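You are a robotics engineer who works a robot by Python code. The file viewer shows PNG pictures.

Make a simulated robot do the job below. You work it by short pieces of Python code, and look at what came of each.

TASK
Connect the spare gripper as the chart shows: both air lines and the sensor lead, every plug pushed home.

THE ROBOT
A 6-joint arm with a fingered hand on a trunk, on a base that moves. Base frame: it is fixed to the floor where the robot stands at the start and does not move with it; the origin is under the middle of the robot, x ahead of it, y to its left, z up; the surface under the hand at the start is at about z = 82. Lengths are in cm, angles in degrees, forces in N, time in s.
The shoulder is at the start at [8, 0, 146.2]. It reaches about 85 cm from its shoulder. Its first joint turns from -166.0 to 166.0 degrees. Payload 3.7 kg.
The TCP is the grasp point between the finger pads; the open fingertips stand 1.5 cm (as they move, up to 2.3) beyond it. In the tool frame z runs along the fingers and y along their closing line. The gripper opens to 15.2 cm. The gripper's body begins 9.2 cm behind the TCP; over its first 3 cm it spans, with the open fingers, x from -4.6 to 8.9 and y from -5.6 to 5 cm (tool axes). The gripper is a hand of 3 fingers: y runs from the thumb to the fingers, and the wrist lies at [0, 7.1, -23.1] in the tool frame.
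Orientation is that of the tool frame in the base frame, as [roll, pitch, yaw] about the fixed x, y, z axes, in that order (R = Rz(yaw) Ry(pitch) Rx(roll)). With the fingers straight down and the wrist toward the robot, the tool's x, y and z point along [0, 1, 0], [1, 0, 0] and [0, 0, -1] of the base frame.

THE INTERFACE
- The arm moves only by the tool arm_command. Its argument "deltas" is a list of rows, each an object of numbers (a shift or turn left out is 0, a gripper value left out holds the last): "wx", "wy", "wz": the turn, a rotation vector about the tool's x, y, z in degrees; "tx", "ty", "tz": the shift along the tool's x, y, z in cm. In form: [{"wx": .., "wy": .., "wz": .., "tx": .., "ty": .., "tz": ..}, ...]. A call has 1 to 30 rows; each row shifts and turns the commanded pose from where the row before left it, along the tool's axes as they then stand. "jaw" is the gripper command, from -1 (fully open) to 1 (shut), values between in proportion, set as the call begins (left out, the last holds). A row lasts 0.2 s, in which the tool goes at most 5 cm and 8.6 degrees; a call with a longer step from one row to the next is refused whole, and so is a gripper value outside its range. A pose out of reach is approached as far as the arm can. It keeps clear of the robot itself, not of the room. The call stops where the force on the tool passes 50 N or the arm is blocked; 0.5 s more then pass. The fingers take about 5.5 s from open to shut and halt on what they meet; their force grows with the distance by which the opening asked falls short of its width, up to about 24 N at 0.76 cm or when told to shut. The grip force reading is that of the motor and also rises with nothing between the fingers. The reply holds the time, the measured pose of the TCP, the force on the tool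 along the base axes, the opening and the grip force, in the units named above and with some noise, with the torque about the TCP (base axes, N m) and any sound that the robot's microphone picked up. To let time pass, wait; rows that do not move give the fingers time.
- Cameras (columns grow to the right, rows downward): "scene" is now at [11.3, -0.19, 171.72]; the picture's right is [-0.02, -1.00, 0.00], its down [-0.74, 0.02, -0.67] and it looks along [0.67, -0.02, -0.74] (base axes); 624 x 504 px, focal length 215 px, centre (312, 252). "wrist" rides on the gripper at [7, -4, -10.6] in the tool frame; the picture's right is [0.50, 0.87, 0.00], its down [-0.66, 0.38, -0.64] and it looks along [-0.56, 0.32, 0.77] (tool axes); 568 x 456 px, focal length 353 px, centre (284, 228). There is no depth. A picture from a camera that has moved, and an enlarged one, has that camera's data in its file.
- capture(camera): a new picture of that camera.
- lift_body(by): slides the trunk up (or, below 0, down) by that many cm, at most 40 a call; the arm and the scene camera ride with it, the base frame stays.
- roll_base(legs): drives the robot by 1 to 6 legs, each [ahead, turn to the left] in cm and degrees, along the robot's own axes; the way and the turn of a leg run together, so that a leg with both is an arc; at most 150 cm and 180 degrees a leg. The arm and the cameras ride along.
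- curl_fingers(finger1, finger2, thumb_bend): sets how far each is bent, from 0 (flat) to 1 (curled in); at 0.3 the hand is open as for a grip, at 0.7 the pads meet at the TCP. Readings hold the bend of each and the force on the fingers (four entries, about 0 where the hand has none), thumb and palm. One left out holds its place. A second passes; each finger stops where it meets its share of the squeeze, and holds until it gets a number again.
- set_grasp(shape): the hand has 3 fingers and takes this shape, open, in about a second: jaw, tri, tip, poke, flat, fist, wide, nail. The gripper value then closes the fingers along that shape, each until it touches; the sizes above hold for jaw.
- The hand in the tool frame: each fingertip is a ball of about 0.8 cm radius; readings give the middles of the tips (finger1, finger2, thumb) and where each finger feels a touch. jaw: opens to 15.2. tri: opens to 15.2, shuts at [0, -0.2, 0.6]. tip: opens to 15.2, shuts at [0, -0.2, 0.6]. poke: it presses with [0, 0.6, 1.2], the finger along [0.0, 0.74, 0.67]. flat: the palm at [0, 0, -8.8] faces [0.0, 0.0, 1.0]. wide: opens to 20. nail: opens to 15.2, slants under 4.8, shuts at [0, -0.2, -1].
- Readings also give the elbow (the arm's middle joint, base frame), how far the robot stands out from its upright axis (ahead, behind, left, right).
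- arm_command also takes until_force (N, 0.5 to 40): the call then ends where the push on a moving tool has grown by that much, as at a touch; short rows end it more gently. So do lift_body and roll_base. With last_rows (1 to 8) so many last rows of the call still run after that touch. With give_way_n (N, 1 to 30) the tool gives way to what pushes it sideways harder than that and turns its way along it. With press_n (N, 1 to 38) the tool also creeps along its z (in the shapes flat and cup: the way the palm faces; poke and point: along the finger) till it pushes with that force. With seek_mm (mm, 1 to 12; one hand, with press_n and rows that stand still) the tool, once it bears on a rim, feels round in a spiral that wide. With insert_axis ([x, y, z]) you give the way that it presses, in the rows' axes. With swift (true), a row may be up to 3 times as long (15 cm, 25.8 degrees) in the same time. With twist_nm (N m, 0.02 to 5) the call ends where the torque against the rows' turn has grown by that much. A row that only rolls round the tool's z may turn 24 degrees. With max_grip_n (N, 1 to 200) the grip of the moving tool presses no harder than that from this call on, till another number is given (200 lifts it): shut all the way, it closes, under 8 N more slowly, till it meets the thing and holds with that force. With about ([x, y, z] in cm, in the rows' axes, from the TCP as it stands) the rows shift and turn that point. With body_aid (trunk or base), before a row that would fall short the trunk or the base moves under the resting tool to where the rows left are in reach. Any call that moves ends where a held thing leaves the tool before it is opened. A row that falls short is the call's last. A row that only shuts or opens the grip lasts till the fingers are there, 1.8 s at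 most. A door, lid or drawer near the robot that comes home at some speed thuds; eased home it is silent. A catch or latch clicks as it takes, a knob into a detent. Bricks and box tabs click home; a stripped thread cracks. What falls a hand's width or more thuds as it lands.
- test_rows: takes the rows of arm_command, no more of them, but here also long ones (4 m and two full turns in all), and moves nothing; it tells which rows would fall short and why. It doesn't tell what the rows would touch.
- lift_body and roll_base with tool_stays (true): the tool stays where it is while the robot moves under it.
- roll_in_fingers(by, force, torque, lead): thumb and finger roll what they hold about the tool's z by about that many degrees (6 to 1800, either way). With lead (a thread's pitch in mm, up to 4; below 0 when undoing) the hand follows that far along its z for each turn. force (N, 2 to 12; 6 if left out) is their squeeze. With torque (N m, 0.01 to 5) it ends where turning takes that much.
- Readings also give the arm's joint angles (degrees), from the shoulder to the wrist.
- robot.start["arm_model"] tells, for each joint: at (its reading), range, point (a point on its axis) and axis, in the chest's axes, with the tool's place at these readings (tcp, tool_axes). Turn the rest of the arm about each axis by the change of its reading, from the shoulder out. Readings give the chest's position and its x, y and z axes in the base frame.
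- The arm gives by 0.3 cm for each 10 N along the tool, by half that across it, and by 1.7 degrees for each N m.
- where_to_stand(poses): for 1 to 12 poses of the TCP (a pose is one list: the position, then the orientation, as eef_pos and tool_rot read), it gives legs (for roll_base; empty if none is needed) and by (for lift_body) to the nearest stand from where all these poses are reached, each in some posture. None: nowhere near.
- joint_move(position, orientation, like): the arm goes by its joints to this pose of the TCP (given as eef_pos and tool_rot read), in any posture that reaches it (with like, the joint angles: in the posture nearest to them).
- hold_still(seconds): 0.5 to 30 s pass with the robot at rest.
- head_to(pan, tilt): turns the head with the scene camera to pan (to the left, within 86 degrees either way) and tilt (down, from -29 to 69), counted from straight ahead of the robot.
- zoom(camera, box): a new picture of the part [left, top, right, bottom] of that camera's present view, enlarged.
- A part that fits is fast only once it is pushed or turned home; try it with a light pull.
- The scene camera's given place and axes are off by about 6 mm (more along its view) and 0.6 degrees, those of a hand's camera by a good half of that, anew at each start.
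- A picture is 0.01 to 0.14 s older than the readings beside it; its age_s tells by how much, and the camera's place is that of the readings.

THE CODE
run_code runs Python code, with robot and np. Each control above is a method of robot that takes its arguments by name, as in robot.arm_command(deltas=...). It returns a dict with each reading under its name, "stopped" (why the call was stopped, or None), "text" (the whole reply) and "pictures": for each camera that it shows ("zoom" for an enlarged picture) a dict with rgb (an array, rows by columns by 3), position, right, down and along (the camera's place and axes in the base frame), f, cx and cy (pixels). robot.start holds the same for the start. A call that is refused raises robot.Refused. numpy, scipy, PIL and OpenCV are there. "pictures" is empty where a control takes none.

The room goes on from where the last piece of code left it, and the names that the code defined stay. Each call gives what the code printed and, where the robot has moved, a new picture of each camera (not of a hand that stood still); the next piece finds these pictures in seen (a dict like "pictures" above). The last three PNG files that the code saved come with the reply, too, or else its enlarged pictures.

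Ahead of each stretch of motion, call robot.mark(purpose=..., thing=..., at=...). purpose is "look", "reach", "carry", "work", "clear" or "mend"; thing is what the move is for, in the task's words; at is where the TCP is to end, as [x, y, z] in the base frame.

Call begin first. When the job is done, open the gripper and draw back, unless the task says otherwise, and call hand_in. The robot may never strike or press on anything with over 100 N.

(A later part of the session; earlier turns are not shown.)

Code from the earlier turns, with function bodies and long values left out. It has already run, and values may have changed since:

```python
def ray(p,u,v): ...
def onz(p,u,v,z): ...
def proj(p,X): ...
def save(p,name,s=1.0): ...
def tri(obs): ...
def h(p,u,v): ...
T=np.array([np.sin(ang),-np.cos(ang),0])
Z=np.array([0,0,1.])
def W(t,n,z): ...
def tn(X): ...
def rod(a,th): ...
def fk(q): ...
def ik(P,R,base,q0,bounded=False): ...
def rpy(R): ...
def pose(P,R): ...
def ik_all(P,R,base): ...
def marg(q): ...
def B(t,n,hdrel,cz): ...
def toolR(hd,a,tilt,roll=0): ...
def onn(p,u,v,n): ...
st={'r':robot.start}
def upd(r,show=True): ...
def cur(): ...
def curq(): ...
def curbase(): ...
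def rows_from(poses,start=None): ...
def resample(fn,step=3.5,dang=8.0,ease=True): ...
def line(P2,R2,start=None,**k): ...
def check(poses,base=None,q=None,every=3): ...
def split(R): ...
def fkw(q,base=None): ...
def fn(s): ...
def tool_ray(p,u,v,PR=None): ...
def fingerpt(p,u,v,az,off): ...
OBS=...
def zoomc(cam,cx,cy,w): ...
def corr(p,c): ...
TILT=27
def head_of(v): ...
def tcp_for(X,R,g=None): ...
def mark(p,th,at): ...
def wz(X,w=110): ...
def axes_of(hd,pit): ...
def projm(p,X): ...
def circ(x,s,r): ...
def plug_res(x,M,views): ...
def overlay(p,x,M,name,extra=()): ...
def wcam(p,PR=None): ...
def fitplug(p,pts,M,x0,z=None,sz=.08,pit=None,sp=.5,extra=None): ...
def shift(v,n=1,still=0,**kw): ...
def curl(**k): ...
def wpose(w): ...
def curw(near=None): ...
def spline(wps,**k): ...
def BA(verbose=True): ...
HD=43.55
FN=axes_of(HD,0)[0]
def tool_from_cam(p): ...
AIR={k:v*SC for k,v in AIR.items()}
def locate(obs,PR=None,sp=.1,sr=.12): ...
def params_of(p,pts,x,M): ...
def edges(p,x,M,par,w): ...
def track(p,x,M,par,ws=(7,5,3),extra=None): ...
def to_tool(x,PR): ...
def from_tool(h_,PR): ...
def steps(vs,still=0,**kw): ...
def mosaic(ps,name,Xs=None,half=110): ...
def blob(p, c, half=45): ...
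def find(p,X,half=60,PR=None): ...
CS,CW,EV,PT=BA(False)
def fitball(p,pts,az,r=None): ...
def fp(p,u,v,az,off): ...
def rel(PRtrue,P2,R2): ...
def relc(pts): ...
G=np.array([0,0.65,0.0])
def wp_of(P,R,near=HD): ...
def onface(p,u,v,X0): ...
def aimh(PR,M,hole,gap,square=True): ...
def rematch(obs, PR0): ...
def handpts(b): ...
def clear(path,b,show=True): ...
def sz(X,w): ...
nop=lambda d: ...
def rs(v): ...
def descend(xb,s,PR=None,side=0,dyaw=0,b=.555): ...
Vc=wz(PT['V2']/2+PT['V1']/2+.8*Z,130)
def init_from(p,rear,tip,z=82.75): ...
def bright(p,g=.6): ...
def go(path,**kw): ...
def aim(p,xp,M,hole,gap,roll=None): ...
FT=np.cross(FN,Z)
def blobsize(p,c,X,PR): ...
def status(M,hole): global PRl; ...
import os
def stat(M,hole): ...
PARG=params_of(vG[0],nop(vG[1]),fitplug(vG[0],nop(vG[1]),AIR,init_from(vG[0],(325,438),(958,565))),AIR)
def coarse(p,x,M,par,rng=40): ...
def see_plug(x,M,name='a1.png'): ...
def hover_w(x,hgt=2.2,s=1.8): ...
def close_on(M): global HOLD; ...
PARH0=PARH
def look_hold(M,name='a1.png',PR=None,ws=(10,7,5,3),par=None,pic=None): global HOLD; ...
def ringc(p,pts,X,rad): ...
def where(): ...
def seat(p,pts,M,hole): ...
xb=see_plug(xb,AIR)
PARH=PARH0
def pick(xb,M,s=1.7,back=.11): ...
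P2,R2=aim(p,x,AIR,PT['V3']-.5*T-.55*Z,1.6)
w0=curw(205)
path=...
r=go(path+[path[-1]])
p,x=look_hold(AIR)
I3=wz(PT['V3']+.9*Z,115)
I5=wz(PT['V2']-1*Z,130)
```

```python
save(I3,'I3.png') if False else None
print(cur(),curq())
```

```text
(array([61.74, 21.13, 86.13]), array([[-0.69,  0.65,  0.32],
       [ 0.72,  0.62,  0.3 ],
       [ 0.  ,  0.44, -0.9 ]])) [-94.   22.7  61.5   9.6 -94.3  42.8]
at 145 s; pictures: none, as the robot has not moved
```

```python
PRl=locate([(I3,(495.8,271.1),PT['V3']),(I5,(737.25,551.46),PT['V2'])],sp=.2);PRref=PRl
REF=[(I3,uv,onface(wcam(I3,PRl),*uv,PT['V3'])) for uv in [(822,571),(784,611),(796,653),(821,690),(901,688)]];REFH=['V2']
print([tn(r[2]).round(2) for r in REF])
p,x=look_hold(AIR,PR=PRl);P2,R2=aim(p,x,AIR,PT['V3']-.03*T+.04*Z,.2);print(tn(P2),tn(cur()[0]))
save(I3,'b.png')
w=robot.capture(camera='wrist')['pictures']['wrist'];save(w,'c.png')
```

```text
locate [ 0.01 -0.09  0.14] [-0.   -0.01  0.  ] cost 0.4
[array([27.32, 64.58, 88.74]), array([27.58, 64.58, 88.76]), array([27.64, 64.58, 88.94]), array([27.65, 64.58, 89.13]), array([27.33, 64.58, 89.34])]
plug rear [27.23 58.09 86.1 ] hd,pitch [44.18  0.11] n 36 cost 4.0 tip [27.17 62.56 86.11]
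hold [-0.04 -1.11 -0.35] [0.01, 0.9, 0.437]
tip-hole [-0.6  -2.02 -0.55] angles 0.6266437445905169 0.10853209425293557
[27.74 61.15 86.69] [27.17 59.33 86.13]
at 145 s; pictures: a1.png, b.png, c.png
```

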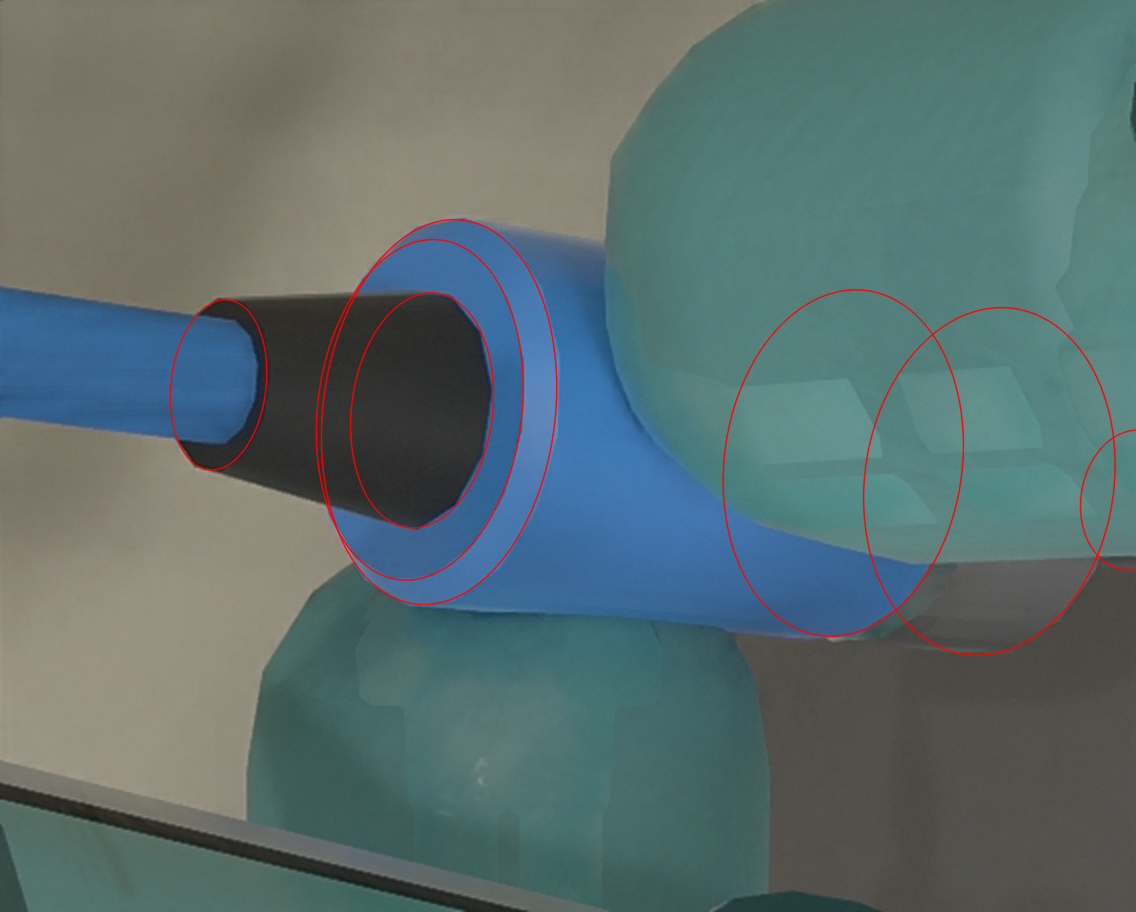

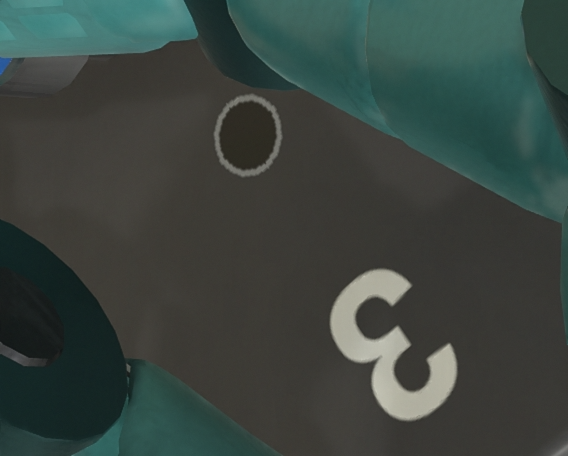

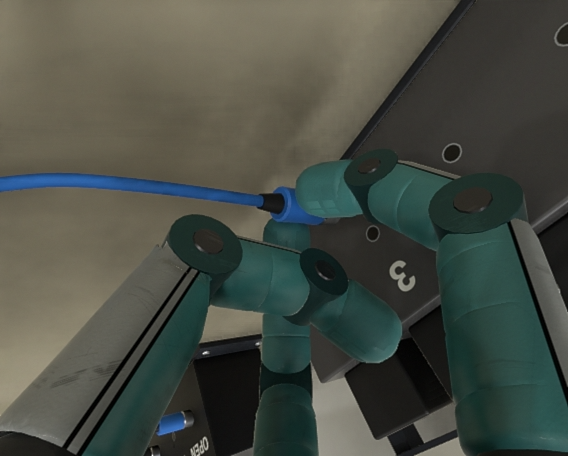

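```python
mark('work','blue air line plug into VALVE 3',P2+1.1*FN)
path=line(P2,R2,step=.7);go(path+[path[-1]]*2);d=stat(AIR,'V3')
```

```text
t 145.9 stop None tn [27.74 61.26 86.85] rot [153.5, 0.1, 133.1] F [-0.02  0.71  0.4 ] q [-92.0, 24.7, 0.0, 59.6, 8.8, -94.6, 41.3]
   bend [0.7, 0.7, 1.0] ff [5.9, 5.3, 0.1, 0.0, 0.0, 0.0] tips [[1.1, 0.71, -0.01], [-1.22, 0.69, 0.0], [-0.05, 2.87, -4.31]] w 3.49
    ['mean force: [0.18, -0.37, -0.01]', 'touch: [[0.48, 0.57, 0.4], [-0.72, 0.61, 0.28], -]', 'stops so far: 1']
matched 5 of 5
locate [ 0.   -0.06  0.03] [-0.03 -0.02  0.02] cost 0.6
plug rear [27.77 60.05 86.7 ] hd,pitch [43.55  0.58] n 36 cost 2.9 tip [27.76 64.53 86.74]
hold [-0.04 -1.1  -0.35] [0.008, 0.899, 0.437]
tip-hole [-0.04 -0.05  0.12] angles 0.0022181604433555435 0.5769176038419868
at 146 s; pictures: scene, wrist
```

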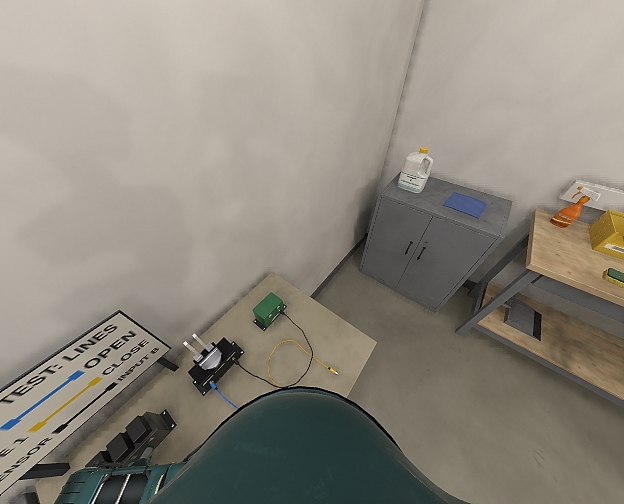

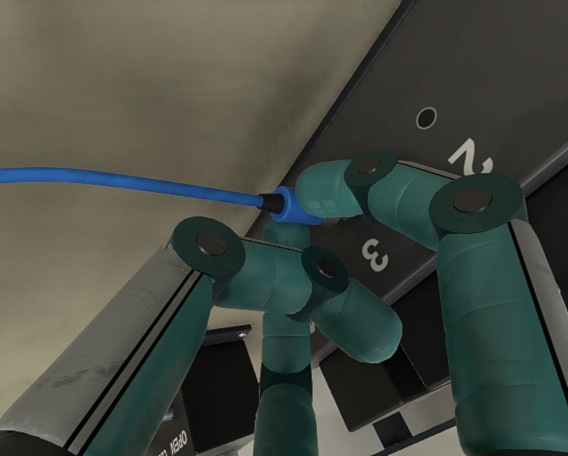

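```python
r=steps([-.08*Z]+[0*Z]+[.1*FN]*7,still=2,until_force=5);d=stat(AIR,'V3')
```

```text
t 148.5 stop stopped in row 11: the force on the tool changed by as much as was asked; the commanded pose now lies on the row's line, as far along as the tool got tn [27.8  61.63 86.73] rot [153.9, 0.4, 133.2] F [ 0.37 -0.49  0.2 ] q [-91.6, 25.6, 0.0, 57.9, 8.8, -94.1, 40.8]
   bend [0.7, 0.7, 1.0] ff [7.1, 6.7, 0.0, 0.1, 0.1, 0.0] tips [[1.1, 0.71, -0.01], [-1.22, 0.69, 0.0], [-0.05, 2.87, -4.31]] w 3.47
    ['mean force: [-3.65, -3.82, -0.57]', 'touch: [[0.65, 0.7, 0.58], [-0.62, 0.67, 0.37], -]', 'stops so far: 1', "stopped in row 11: the force on the tool changed by as much as was asked; the commanded pose now lies on the row's line, as far along as the tool got"] [ 0.26 -5.28 -0.57]
matched 5 of 5
locate [-0.03 -0.08  0.06] [ 0.02  0.01 -0.01] cost 0.7
plug rear [27.8  60.34 86.61] hd,pitch [44.21  0.89] n 36 cost 5.0 tip [27.74 64.82 86.68]
hold [-0.03 -1.17 -0.37] [0.018, 0.905, 0.426]
tip-hole [-0.06  0.23  0.06] angles 0.6551397748493599 0.8927486122033876
at 149 s; pictures: scene, wrist
```

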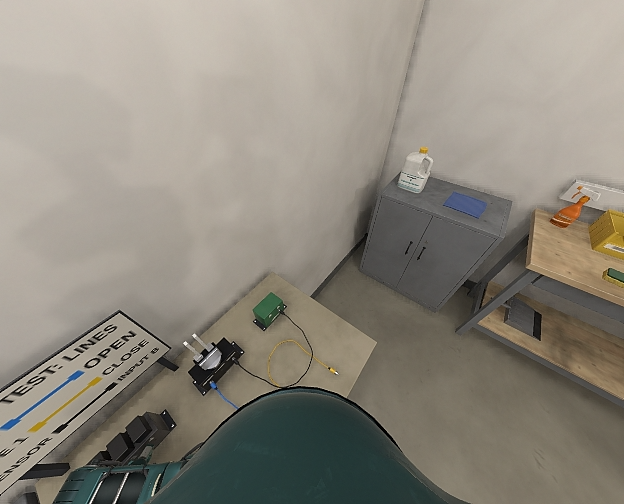

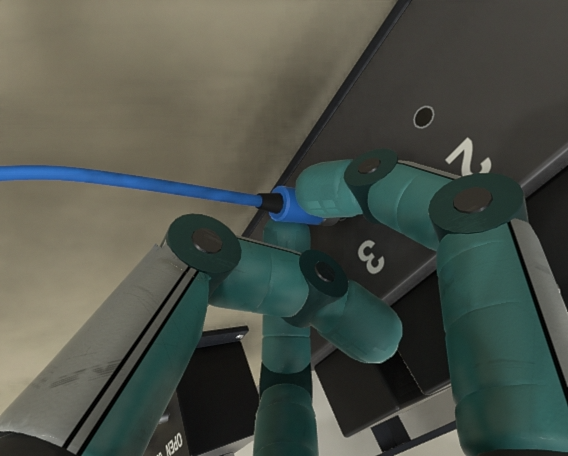

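```python
r=steps([.12*FN+.035*Z]*2+[.12*FN+.01*Z]*4,still=2,until_force=9);d=stat(AIR,'V3')
```

```text
t 150.3 stop None tn [27.86 61.87 86.74] rot [154.0, 0.4, 133.4] F [-1.06 -8.09  0.4 ] q [-91.1, 26.4, 0.0, 56.4, 8.8, -93.9, 40.2]
   bend [0.7, 0.7, 1.0] ff [10.0, 8.8, 0.0, 0.0, 0.0, 0.1] tips [[1.1, 0.71, -0.01], [-1.22, 0.69, 0.0], [-0.05, 2.87, -4.31]] w 3.54
    ['mean force: [-5.62, -5.02, -0.79]', 'touch: [[0.49, 0.7, 0.65], [-0.56, 0.71, 0.5], -]', 'stops so far: 1'] [-0.23 -7.53 -0.79]
matched 5 of 5
locate [-0.01 -0.05  0.05] [-0. -0.  0.] cost 0.6
plug rear [27.66 60.36 86.9 ] hd,pitch [42.67 -2.76] n 25 cost 8.9 tip [27.73 64.83 86.68]
hold [ 0.18 -1.26 -0.74] [-0.012, 0.877, 0.481]
tip-hole [-0.08  0.25  0.06] angles -0.8772906554999054 -2.7588429762487436
at 150 s; pictures: scene, wrist
```

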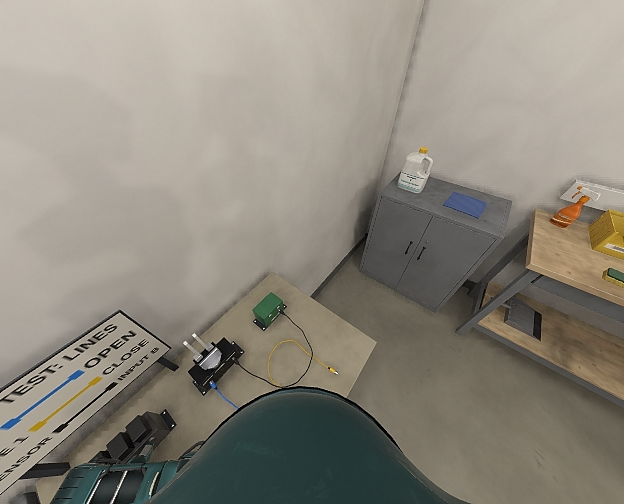

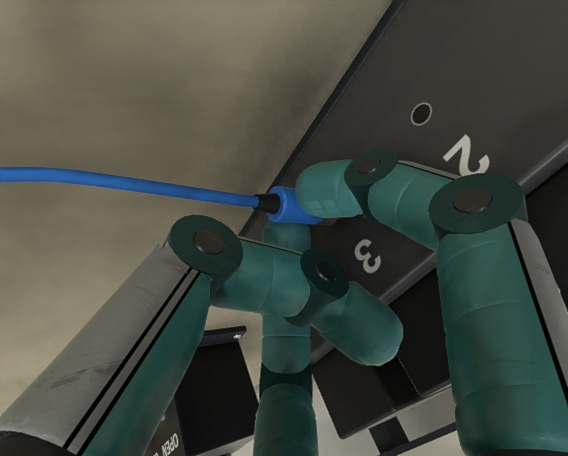

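```python
pic=zoomc('wrist',292,208,104);p=wcam(pic,PRl)
HOLD=(np.array([-.03,-1.3,-.45]),np.array([.018,.905,.426]))
HOLD=to_tool(coarse(p,from_tool(HOLD,PRl),AIR,PARH,25),PRl)
p,x=look_hold(AIR,PR=PRl,pic=pic);aimh(PRl,AIR,PT['V3'],0,False)
print(st['r']['text'])
```

```text
plug rear [27.91 60.48 86.63] hd,pitch [45.83  0.66] n 37 cost 5.7 tip [27.73 64.96 86.68]
hold [-0.07 -1.26 -0.45] [0.042, 0.903, 0.427]
tip-hole [-0.07  0.37  0.06] angles 2.2818495075313976 0.6648888377882632
time: 150.3
eef_pos: [64.05, 22.38, 86.74]
tool_rot: [154.0, 0.4, 133.4]
wrist_force: [-6.6, -4.8, 0.4]
mean force: [-5.62, -5.02, -0.79]
moment: [-0.03, -0.01, 0.02]
width: 3.54
gripper_force: 9.5
shape: fingers
bend: [0.7, 0.7, 1.0]
finger forces: [10.0, 8.8, 0.0, 0.0, 0.0, 0.1]
fingertips: [[1.1, 0.71, -0.01], [-1.22, 0.69, 0.0], [-0.05, 2.87, -4.31]]
touch: [[0.49, 0.7, 0.65], [-0.56, 0.71, 0.5], -]
joint angles: [-91.1, 26.4, 0.0, 56.4, 8.8, -93.9, 40.2]
elbow: [58.35, -5.39, 117.55]
joints allow a turn about the tool's z of: [120.0, -220.0]
trunk travel left (down, up): [-82.3, 1.7]
robot x, y, heading: [48.28, -22.59, -7.3]
stands out: [26.8, 26.8, 51.4, 30.4]
chest position: [48.53, -22.59, 146.25]
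chest axes: [[0.9917, -0.1286, 0.0009], [0.1286, 0.9917, 0.0008], [-0.001, -0.0006, 1.0]]
head pan, tilt: [-1.4, 47.7]
stops so far: 1
at 150 s; pictures: a1.png
```

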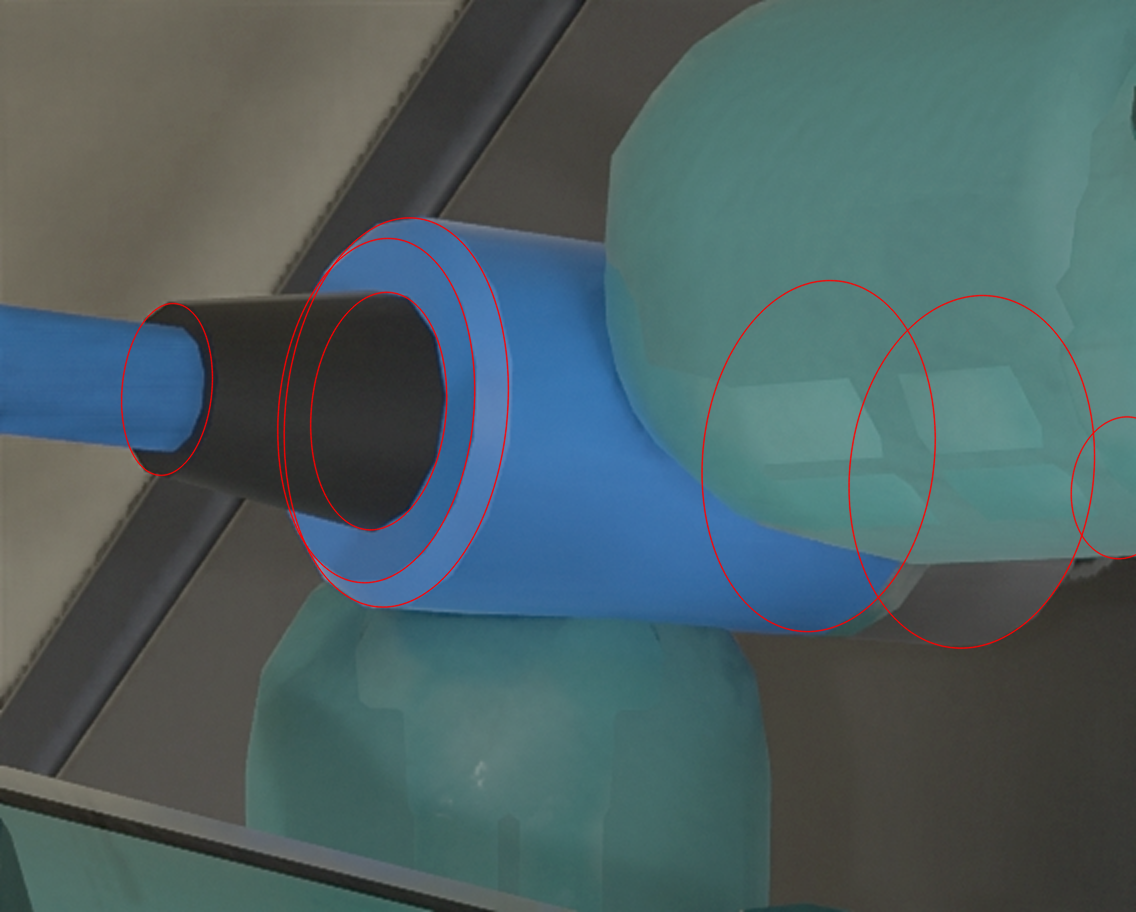

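```python
def stat(M,hole):
    global PRl,HOLD
    obs=rematch(REF,PRref)
    for k in REFH:
        q=wz(PT[k],130);c=find(q,PT[k],70)
        if c is not None: obs.append((q,c,PT[k]))
        else: print('no',k)
    PRl=locate(obs,sp=.2);pic=zoomc('wrist',292,208,104);p=wcam(pic,PRl)
    HOLD=to_tool(coarse(p,from_tool(HOLD,PRl),M,PARH,40),PRl)
    p,x=look_hold(M,PR=PRl,pic=pic);return aimh(PRl,M,PT[hole],0,False)
r=steps([.06*FN-.07*T]*2+[.12*FN-.015*T+.012*Z]*5,still=2);d=stat(AIR,'V3')
```

```text
t 152.6 stop None tn [27.76 62.37 86.8 ] rot [154.4, 0.5, 133.2] F [  3.19 -11.02  -0.9 ] q [-90.8, 28.0, 0.0, 53.8, 8.8, -93.1, 39.9]
   bend [0.7, 0.7, 1.0] ff [9.5, 14.0, 0.0, 0.1, 0.0, 0.0] tips [[1.12, 0.59, -0.01], [-1.0, 0.72, -0.05], [-0.09, 2.92, -4.17]] w 3.39
    ['mean force: [-6.12, -9.22, -1.14]', 'touch: [[0.53, 0.62, 0.43], [-0.58, 0.79, 0.64], -]', 'stops so far: 1'] [  2.48 -10.79  -1.14]
matched 5 of 5
locate [-0.   -0.05  0.02] [-0.01 -0.01  0.01] cost 0.8
plug rear [27.6  60.59 86.78] hd,pitch [41.72 -1.84] n 24 cost 7.5 tip [27.74 65.07 86.64]
hold [ 0.15 -1.57 -0.71] [-0.026, 0.887, 0.461]
tip-hole [-0.06  0.48  0.02] angles -1.8258252098499241 -1.8398185450670799
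at 153 s; pictures: scene, wrist, a1.png
```

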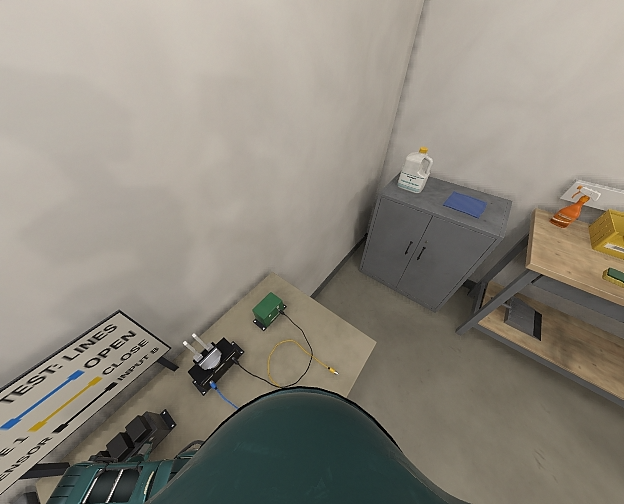

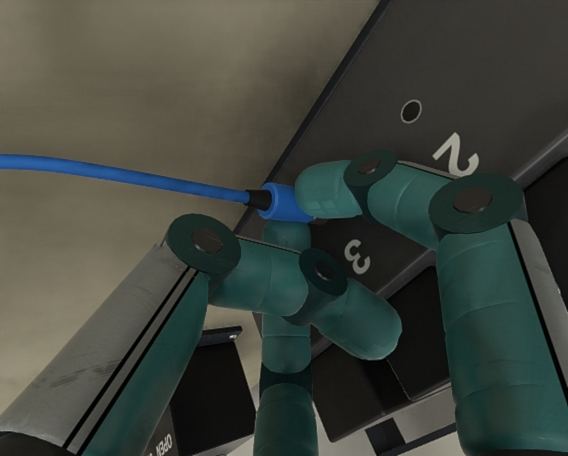

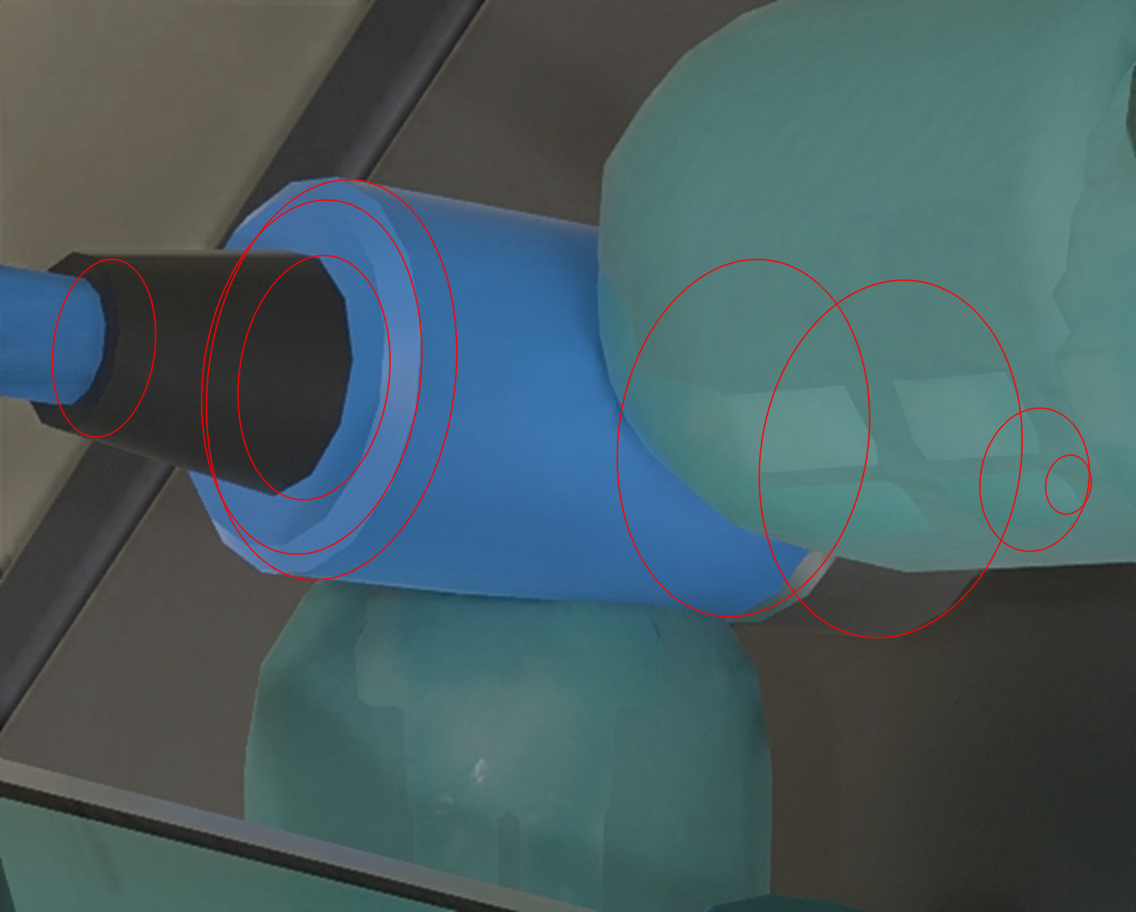

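```python
pic=zoomc('wrist',286,208,104);p=wcam(pic,PRl)
HOLD=(np.array([.1,-1.7,-.68]),np.array([-.01,.9,.435]))
HOLD=to_tool(coarse(p,from_tool(HOLD,PRl),AIR,PARH,12),PRl)
p,x=look_hold(AIR,PR=PRl,pic=pic);aimh(PRl,AIR,PT['V3'],0,False)
print(AIR); relc(st['r']['touch']); relc(st['r']['fingertips'][:2])
```

```text
plug rear [27.72 60.57 86.65] hd,pitch [43.92  0.54] n 36 cost 4.9 tip [27.69 65.04 86.69]
hold [ 0.03 -1.66 -0.6 ] [0.012, 0.906, 0.423]
tip-hole [-0.12  0.46  0.07] angles 0.373620906868787 0.536704902120949
{'rr': array([-0.  ,  0.27]), 'rb': array([0.81, 0.39]), 'rf': array([0.8 , 0.57]), 'ch': array([0.87, 0.64]), 'bc': array([2.72, 0.63]), 'cf': array([3.47, 0.65]), 'pe': array([4.28, 0.27]), 'tip': array([4.48, 0.11])}
  s,lat,up [2.5  0.47 0.03]
  s,lat,up [ 2.73 -0.65 -0.09]
  s,lat,up [2.3  1.06 0.42]
  s,lat,up [ 2.37 -1.06  0.51]
at 153 s; pictures: a1.png
```

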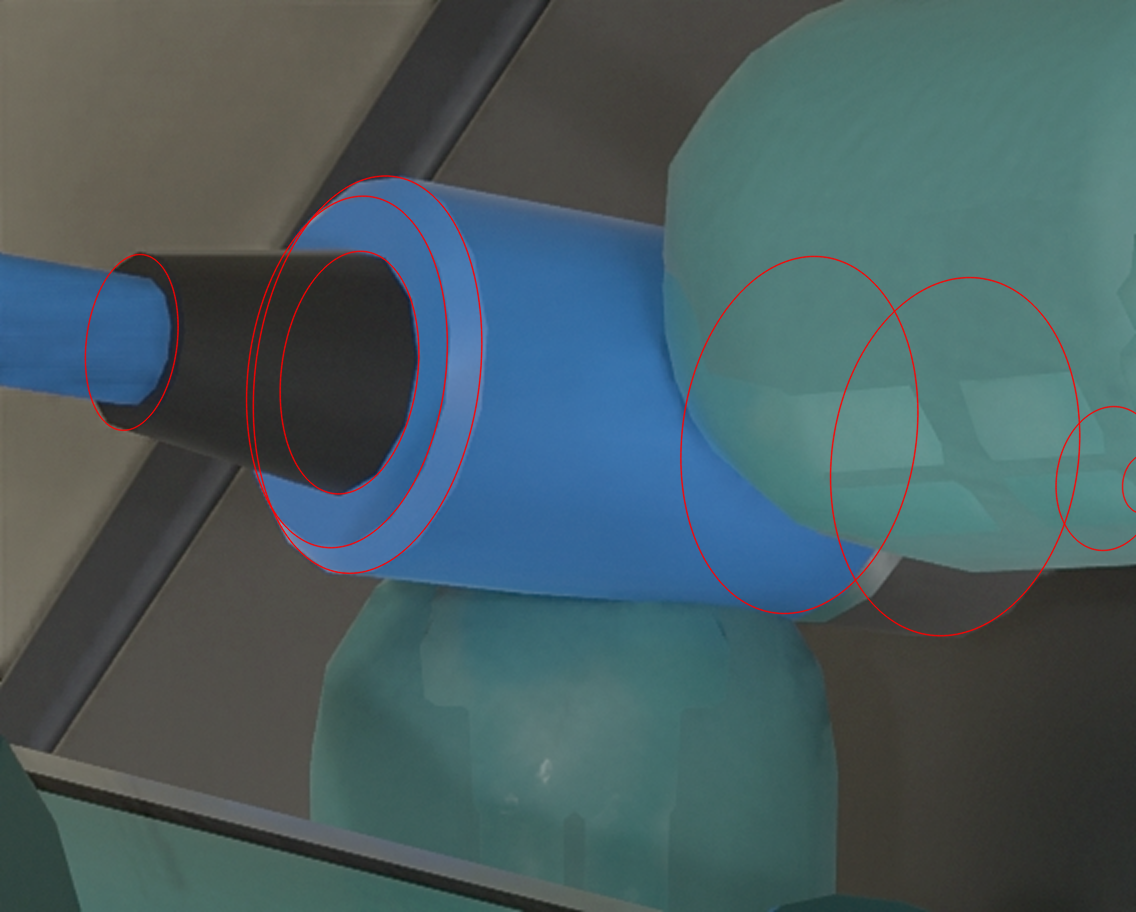

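```python
r=steps([.1*FN+.035*T+.02*Z]*2+[.12*FN+.012*Z]*3,still=2)
def stat(M,hole):
    global PRl,HOLD
    obs=rematch(REF,PRref)
    for k in REFH:
        q=wz(PT[k],130);c=find(q,PT[k],70)
        if c is not None: obs.append((q,c,PT[k]))
        else: print('no',k)
    PRl=locate(obs,sp=.2);x0=from_tool(HOLD,cur());pic=wz(x0[:3]+1.5*FN,112);p=wcam(pic,PRl)
    HOLD=to_tool(coarse(p,from_tool(HOLD,PRl),M,PARH,55),PRl)
    p,x=look_hold(M,PR=PRl,pic=pic);return aimh(PRl,M,PT[hole],0,False)
d=stat(AIR,'V3');relc(st['r']['touch']);relc(st['r']['fingertips'][:2])
```

```text
t 154.1 stop None tn [27.77 62.78 86.74] rot [154.5, 0.5, 133.3] F [  2.14 -11.54  -1.9 ] q [-90.4, 28.8, 0.0, 52.3, 8.8, -92.7, 39.4]
   bend [0.7, 0.7, 1.0] ff [10.8, 14.3, 0.0, 0.0, 0.0, 0.0] tips [[1.12, 0.59, -0.01], [-1.0, 0.72, -0.05], [0.02, 2.9, -3.91]] w 3.28
    ['mean force: [-7.37, -9.75, -2.27]', 'touch: [[0.47, 0.75, 0.47], [-0.55, 0.81, 0.62], -]', 'heard: snap', 'stops so far: 1'] [  2.   -12.06  -2.27]
matched 5 of 5
locate [ 0.01 -0.03  0.1 ] [-0.01 -0.01  0.  ] cost 0.9
plug rear [27.78 60.99 86.67] hd,pitch [44.81  0.28] n 36 cost 5.4 tip [27.68 65.47 86.69]
hold [-0.   -1.66 -0.61] [0.026, 0.904, 0.426]
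tip-hole [-0.12  0.88  0.07] angles 1.2586340623834573 0.28060051106530703
  s,lat,up [2.65 0.41 0.05]
  s,lat,up [ 2.74 -0.62 -0.06]
  s,lat,up [2.32 1.06 0.42]
  s,lat,up [ 2.36 -1.06  0.51]
at 154 s; pictures: scene, wrist, a1.png
```

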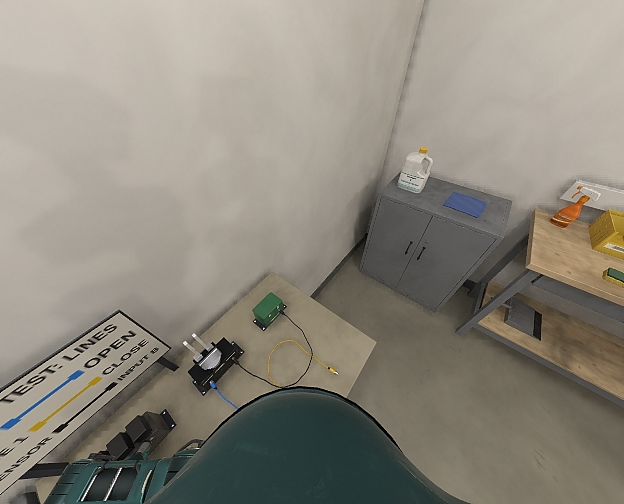

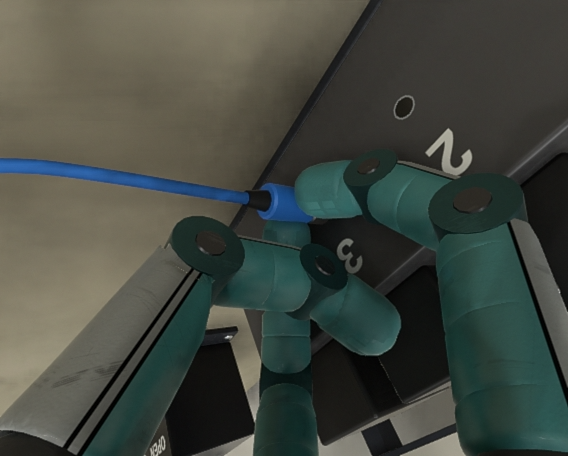

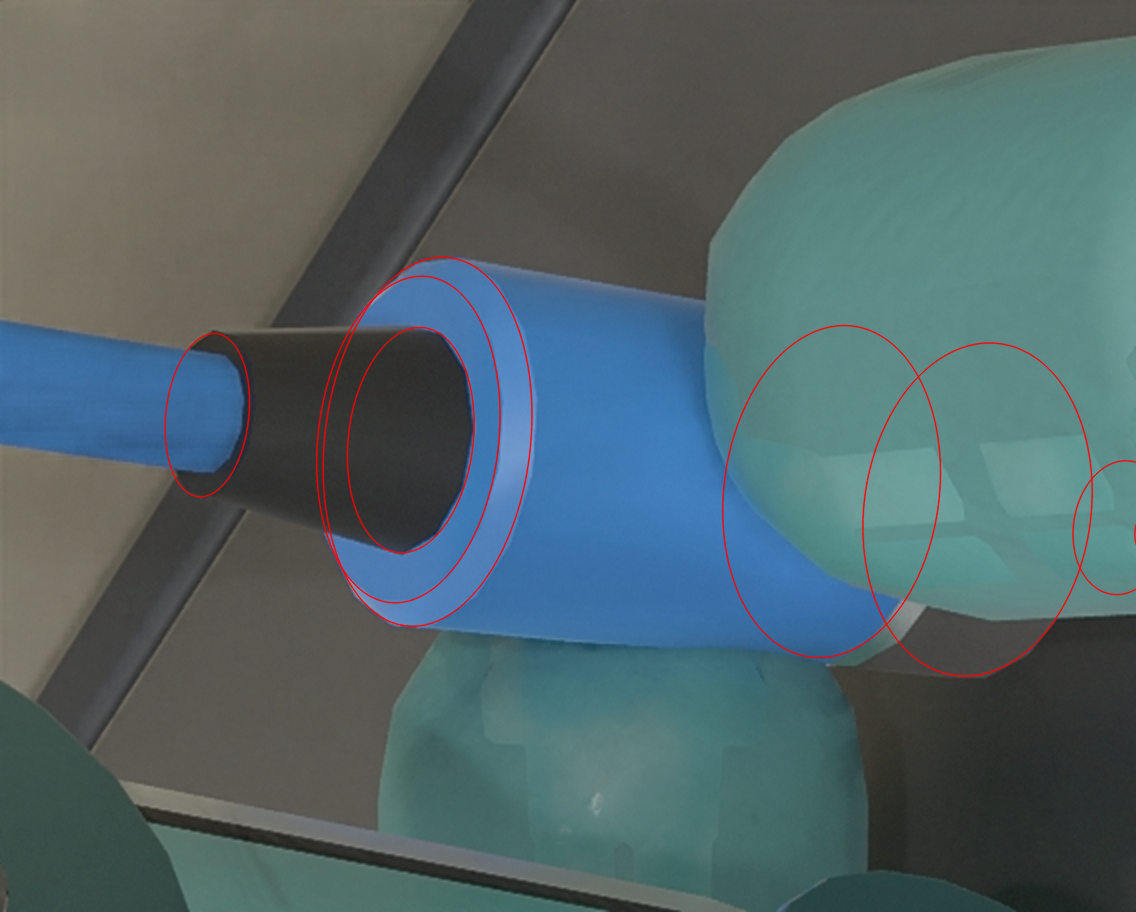

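```python
print(clear([cur()],.7))
r=steps([.12*FN+.015*T]*3,still=2);d=stat(AIR,'V3');relc(st['r']['touch']);relc(st['r']['fingertips'][:2])
```

```text
clearance,row,box,point (-0.21, 0, 0, 1)
-0.21
t 155.5 stop None tn [27.78 62.79 86.74] rot [154.6, 0.6, 133.3] F [  1.42 -19.13  -0.6 ] q [-90.1, 29.3, 0.0, 51.4, 8.8, -92.6, 38.9]
   bend [0.7, 0.7, 1.0] ff [15.5, 17.2, 0.0, 0.0, 0.0, 0.0] tips [[1.12, 0.59, -0.01], [-1.0, 0.72, -0.05], [-0.02, 2.91, -4.18]] w 3.4
    ['mean force: [-12.58, -13.21, -0.86]', 'touch: [[0.5, 0.73, 0.57], [-0.58, 0.77, 0.64], -]', 'stops so far: 1'] [  0.92 -18.22  -0.86]
matched 5 of 5
locate [ 0.01 -0.03  0.09] [-0.02 -0.01  0.01] cost 0.8
plug rear [27.77 60.98 86.66] hd,pitch [44.75  0.48] n 36 cost 5.8 tip [27.68 65.46 86.7 ]
hold [ 0.01 -1.67 -0.61] [0.025, 0.907, 0.421]
tip-hole [-0.13  0.88  0.08] angles 1.2019490772637127 0.48019263974286475
  s,lat,up [ 2.69  0.43 -0.06]
  s,lat,up [ 2.73 -0.66 -0.11]
  s,lat,up [2.33 1.05 0.41]
  s,lat,up [ 2.38 -1.07  0.5 ]
at 156 s; pictures: scene, wrist, a1.png
```

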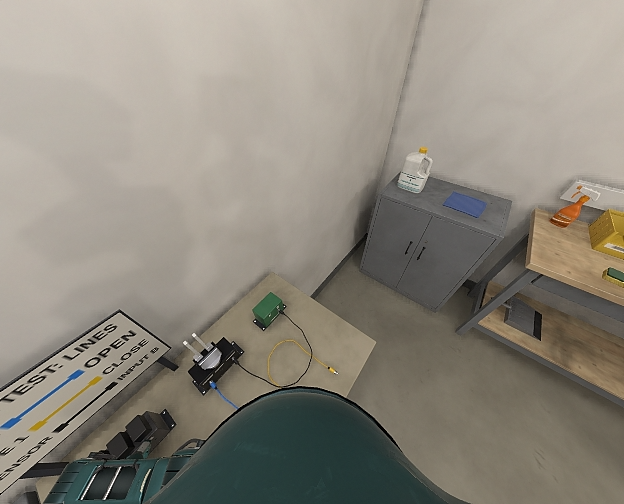

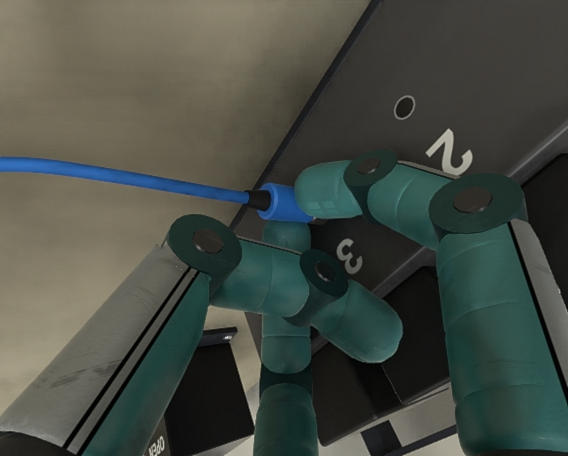

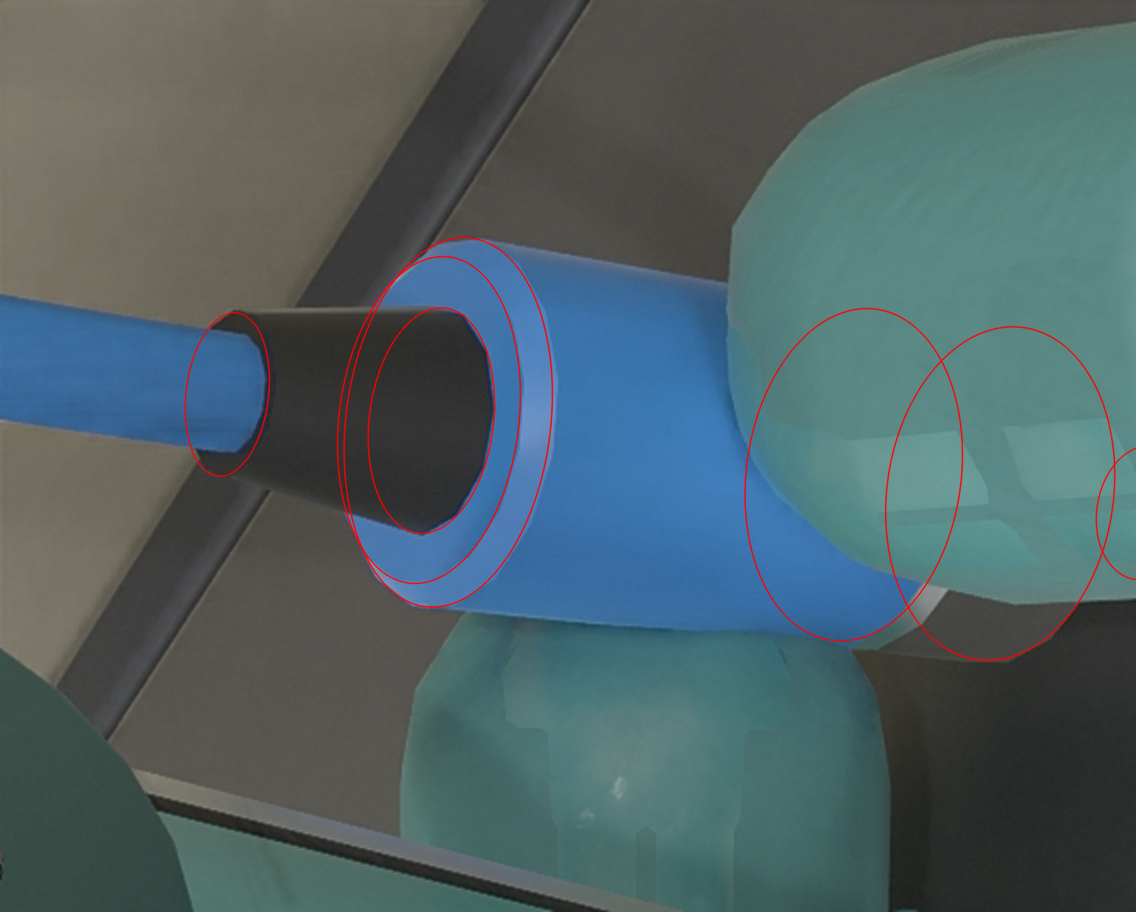

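```python
r=steps([-.3*FN]*3+[-.15*FN]*2+[-.1*FN],still=3);d=stat(AIR,'V3')
```

```text
t 157.5 stop None tn [27.75 62.75 86.86] rot [153.8, 0.2, 133.2] F [ 2.49 -0.43 -3.1 ] q [-90.7, 27.6, 0.0, 54.8, 8.6, -93.1, 39.9]
   bend [0.7, 0.7, 1.0] ff [4.9, 8.3, 0.1, 0.1, 0.1, 0.0] tips [[1.12, 0.59, -0.01], [-1.23, 0.7, 0.01], [-0.03, 2.87, -4.3]] w 3.49
    ['mean force: [1.52, -1.82, -2.76]', 'touch: [[0.52, 0.68, 0.55], [-0.53, 0.69, 0.66], -]', 'stops so far: 1'] [ 2.37 -0.15 -2.76]
matched 5 of 5
locate [ 0.01 -0.07  0.06] [-0.01 -0.01  0.01] cost 0.9
plug rear [27.75 60.96 86.71] hd,pitch [45.67  1.57] n 34 cost 9.5 tip [27.58 65.43 86.83]
hold [-0.01 -1.64 -0.56] [0.043, 0.908, 0.416]
tip-hole [-0.22  0.85  0.21] angles 2.1208711611576234 1.5726920292795288
at 158 s; pictures: scene, wrist, a1.png
```

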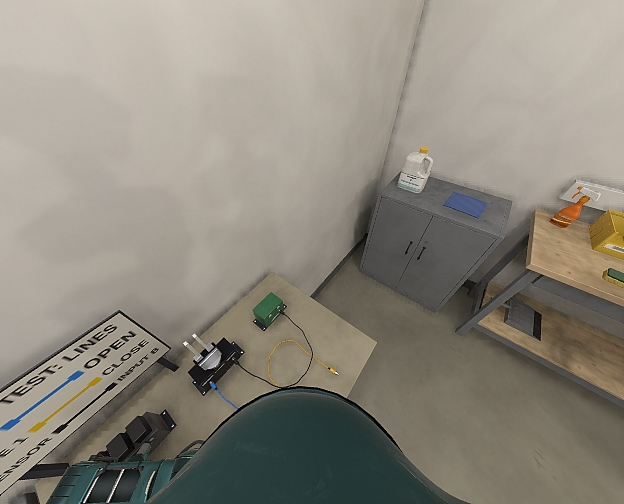

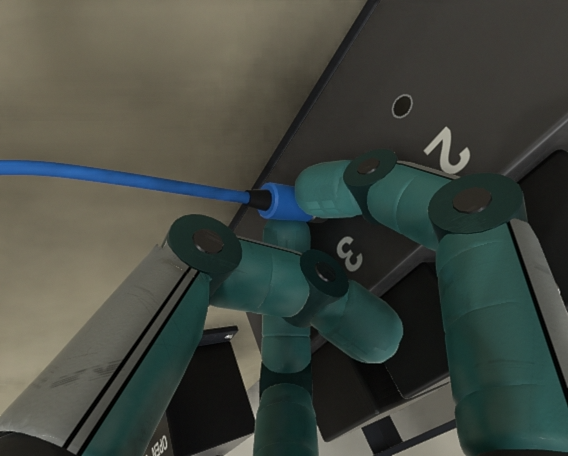

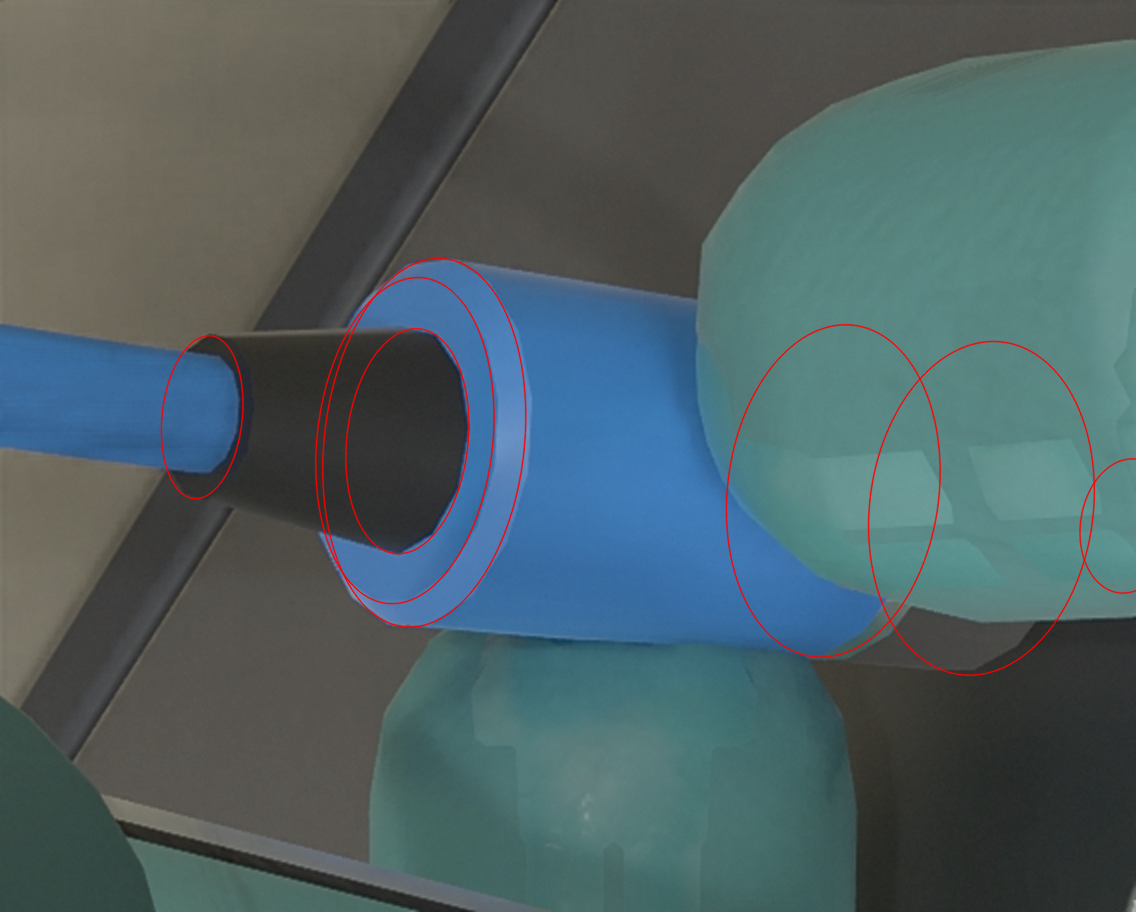

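```python
r=steps([-.14*FN+.04*T-.06*Z]*2,still=3);d=stat(AIR,'V3')
```

```text
t 158.8 stop None tn [27.73 62.72 86.88] rot [153.6, 0.2, 133.1] F [ 2.74  3.47 -1.4 ] q [-90.8, 27.3, 0.0, 55.4, 8.6, -93.2, 40.0]
   bend [0.7, 0.7, 1.0] ff [4.3, 7.3, 0.0, 0.1, 0.0, 0.1] tips [[1.12, 0.59, -0.01], [-1.16, 0.7, 0.13], [-0.03, 2.87, -4.3]] w 3.48
    ['mean force: [3.42, 0.52, -1.36]', 'touch: [[0.45, 0.75, 0.61], [-0.73, 0.73, 0.61], -]', 'stops so far: 1'] [ 1.98  2.84 -1.36]
matched 5 of 5
locate [-0.01 -0.08  0.06] [-0.01 -0.01  0.01] cost 0.8
plug rear [27.72 60.95 86.7 ] hd,pitch [45.42  2.1 ] n 32 cost 6.6 tip [27.57 65.43 86.87]
hold [-0.01 -1.62 -0.54] [0.04, 0.911, 0.411]
tip-hole [-0.24  0.84  0.25] angles 1.872210563805126 2.0961038366451676
at 159 s; pictures: scene, wrist, a1.png
```

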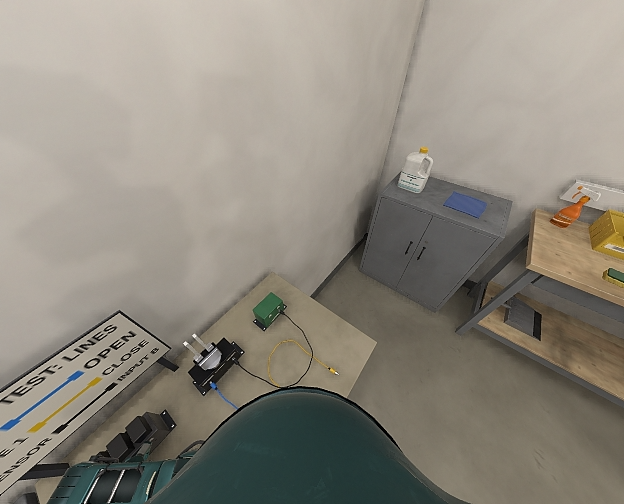

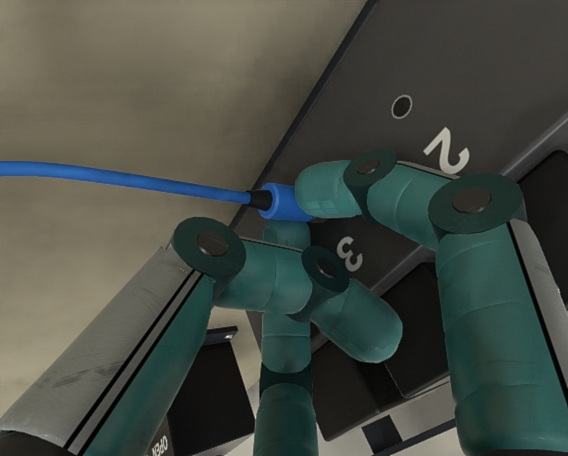

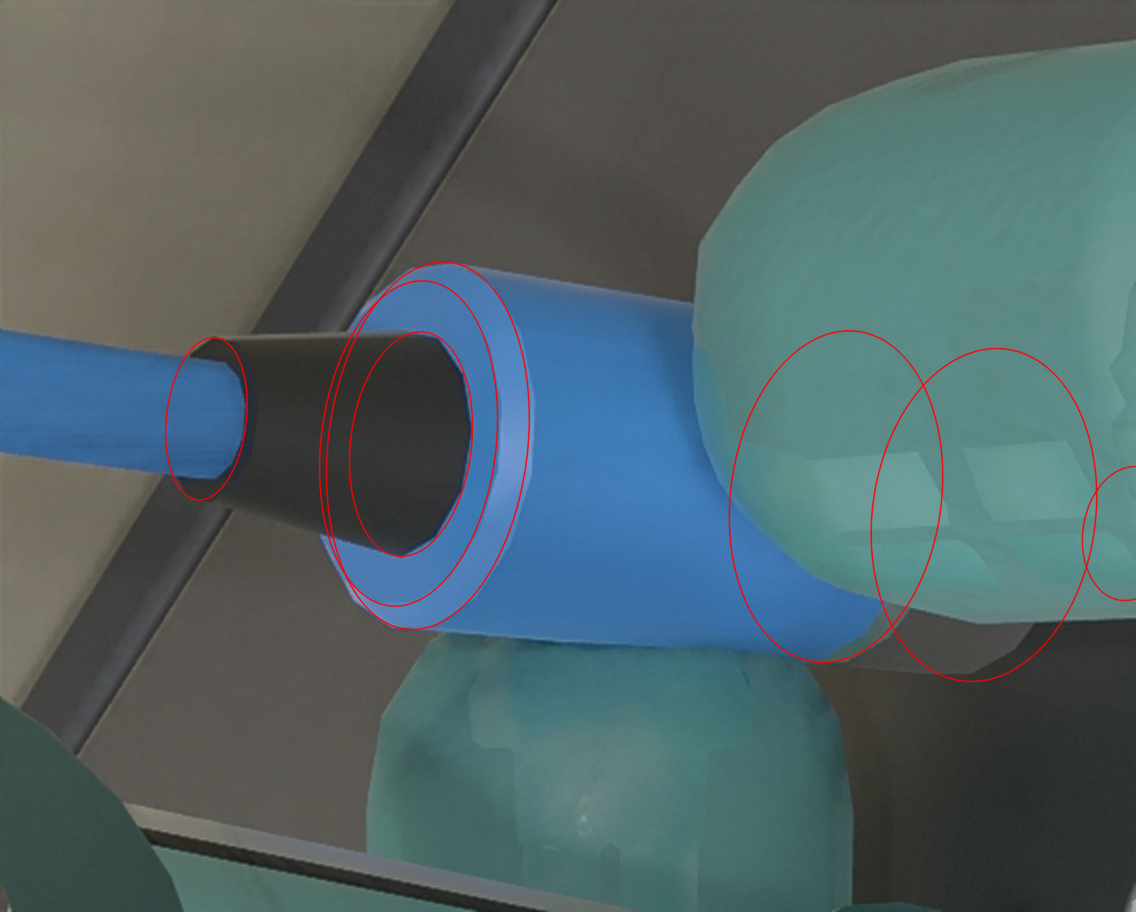

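```python
ps=zoomc('scene',285,360,150);save(ps,'b.png')
print(curw(HD))
```

```text
[27.73 63.3  87.17 43.1  26.4  -0.2   0.  ]
at 159 s; pictures: b.png
```

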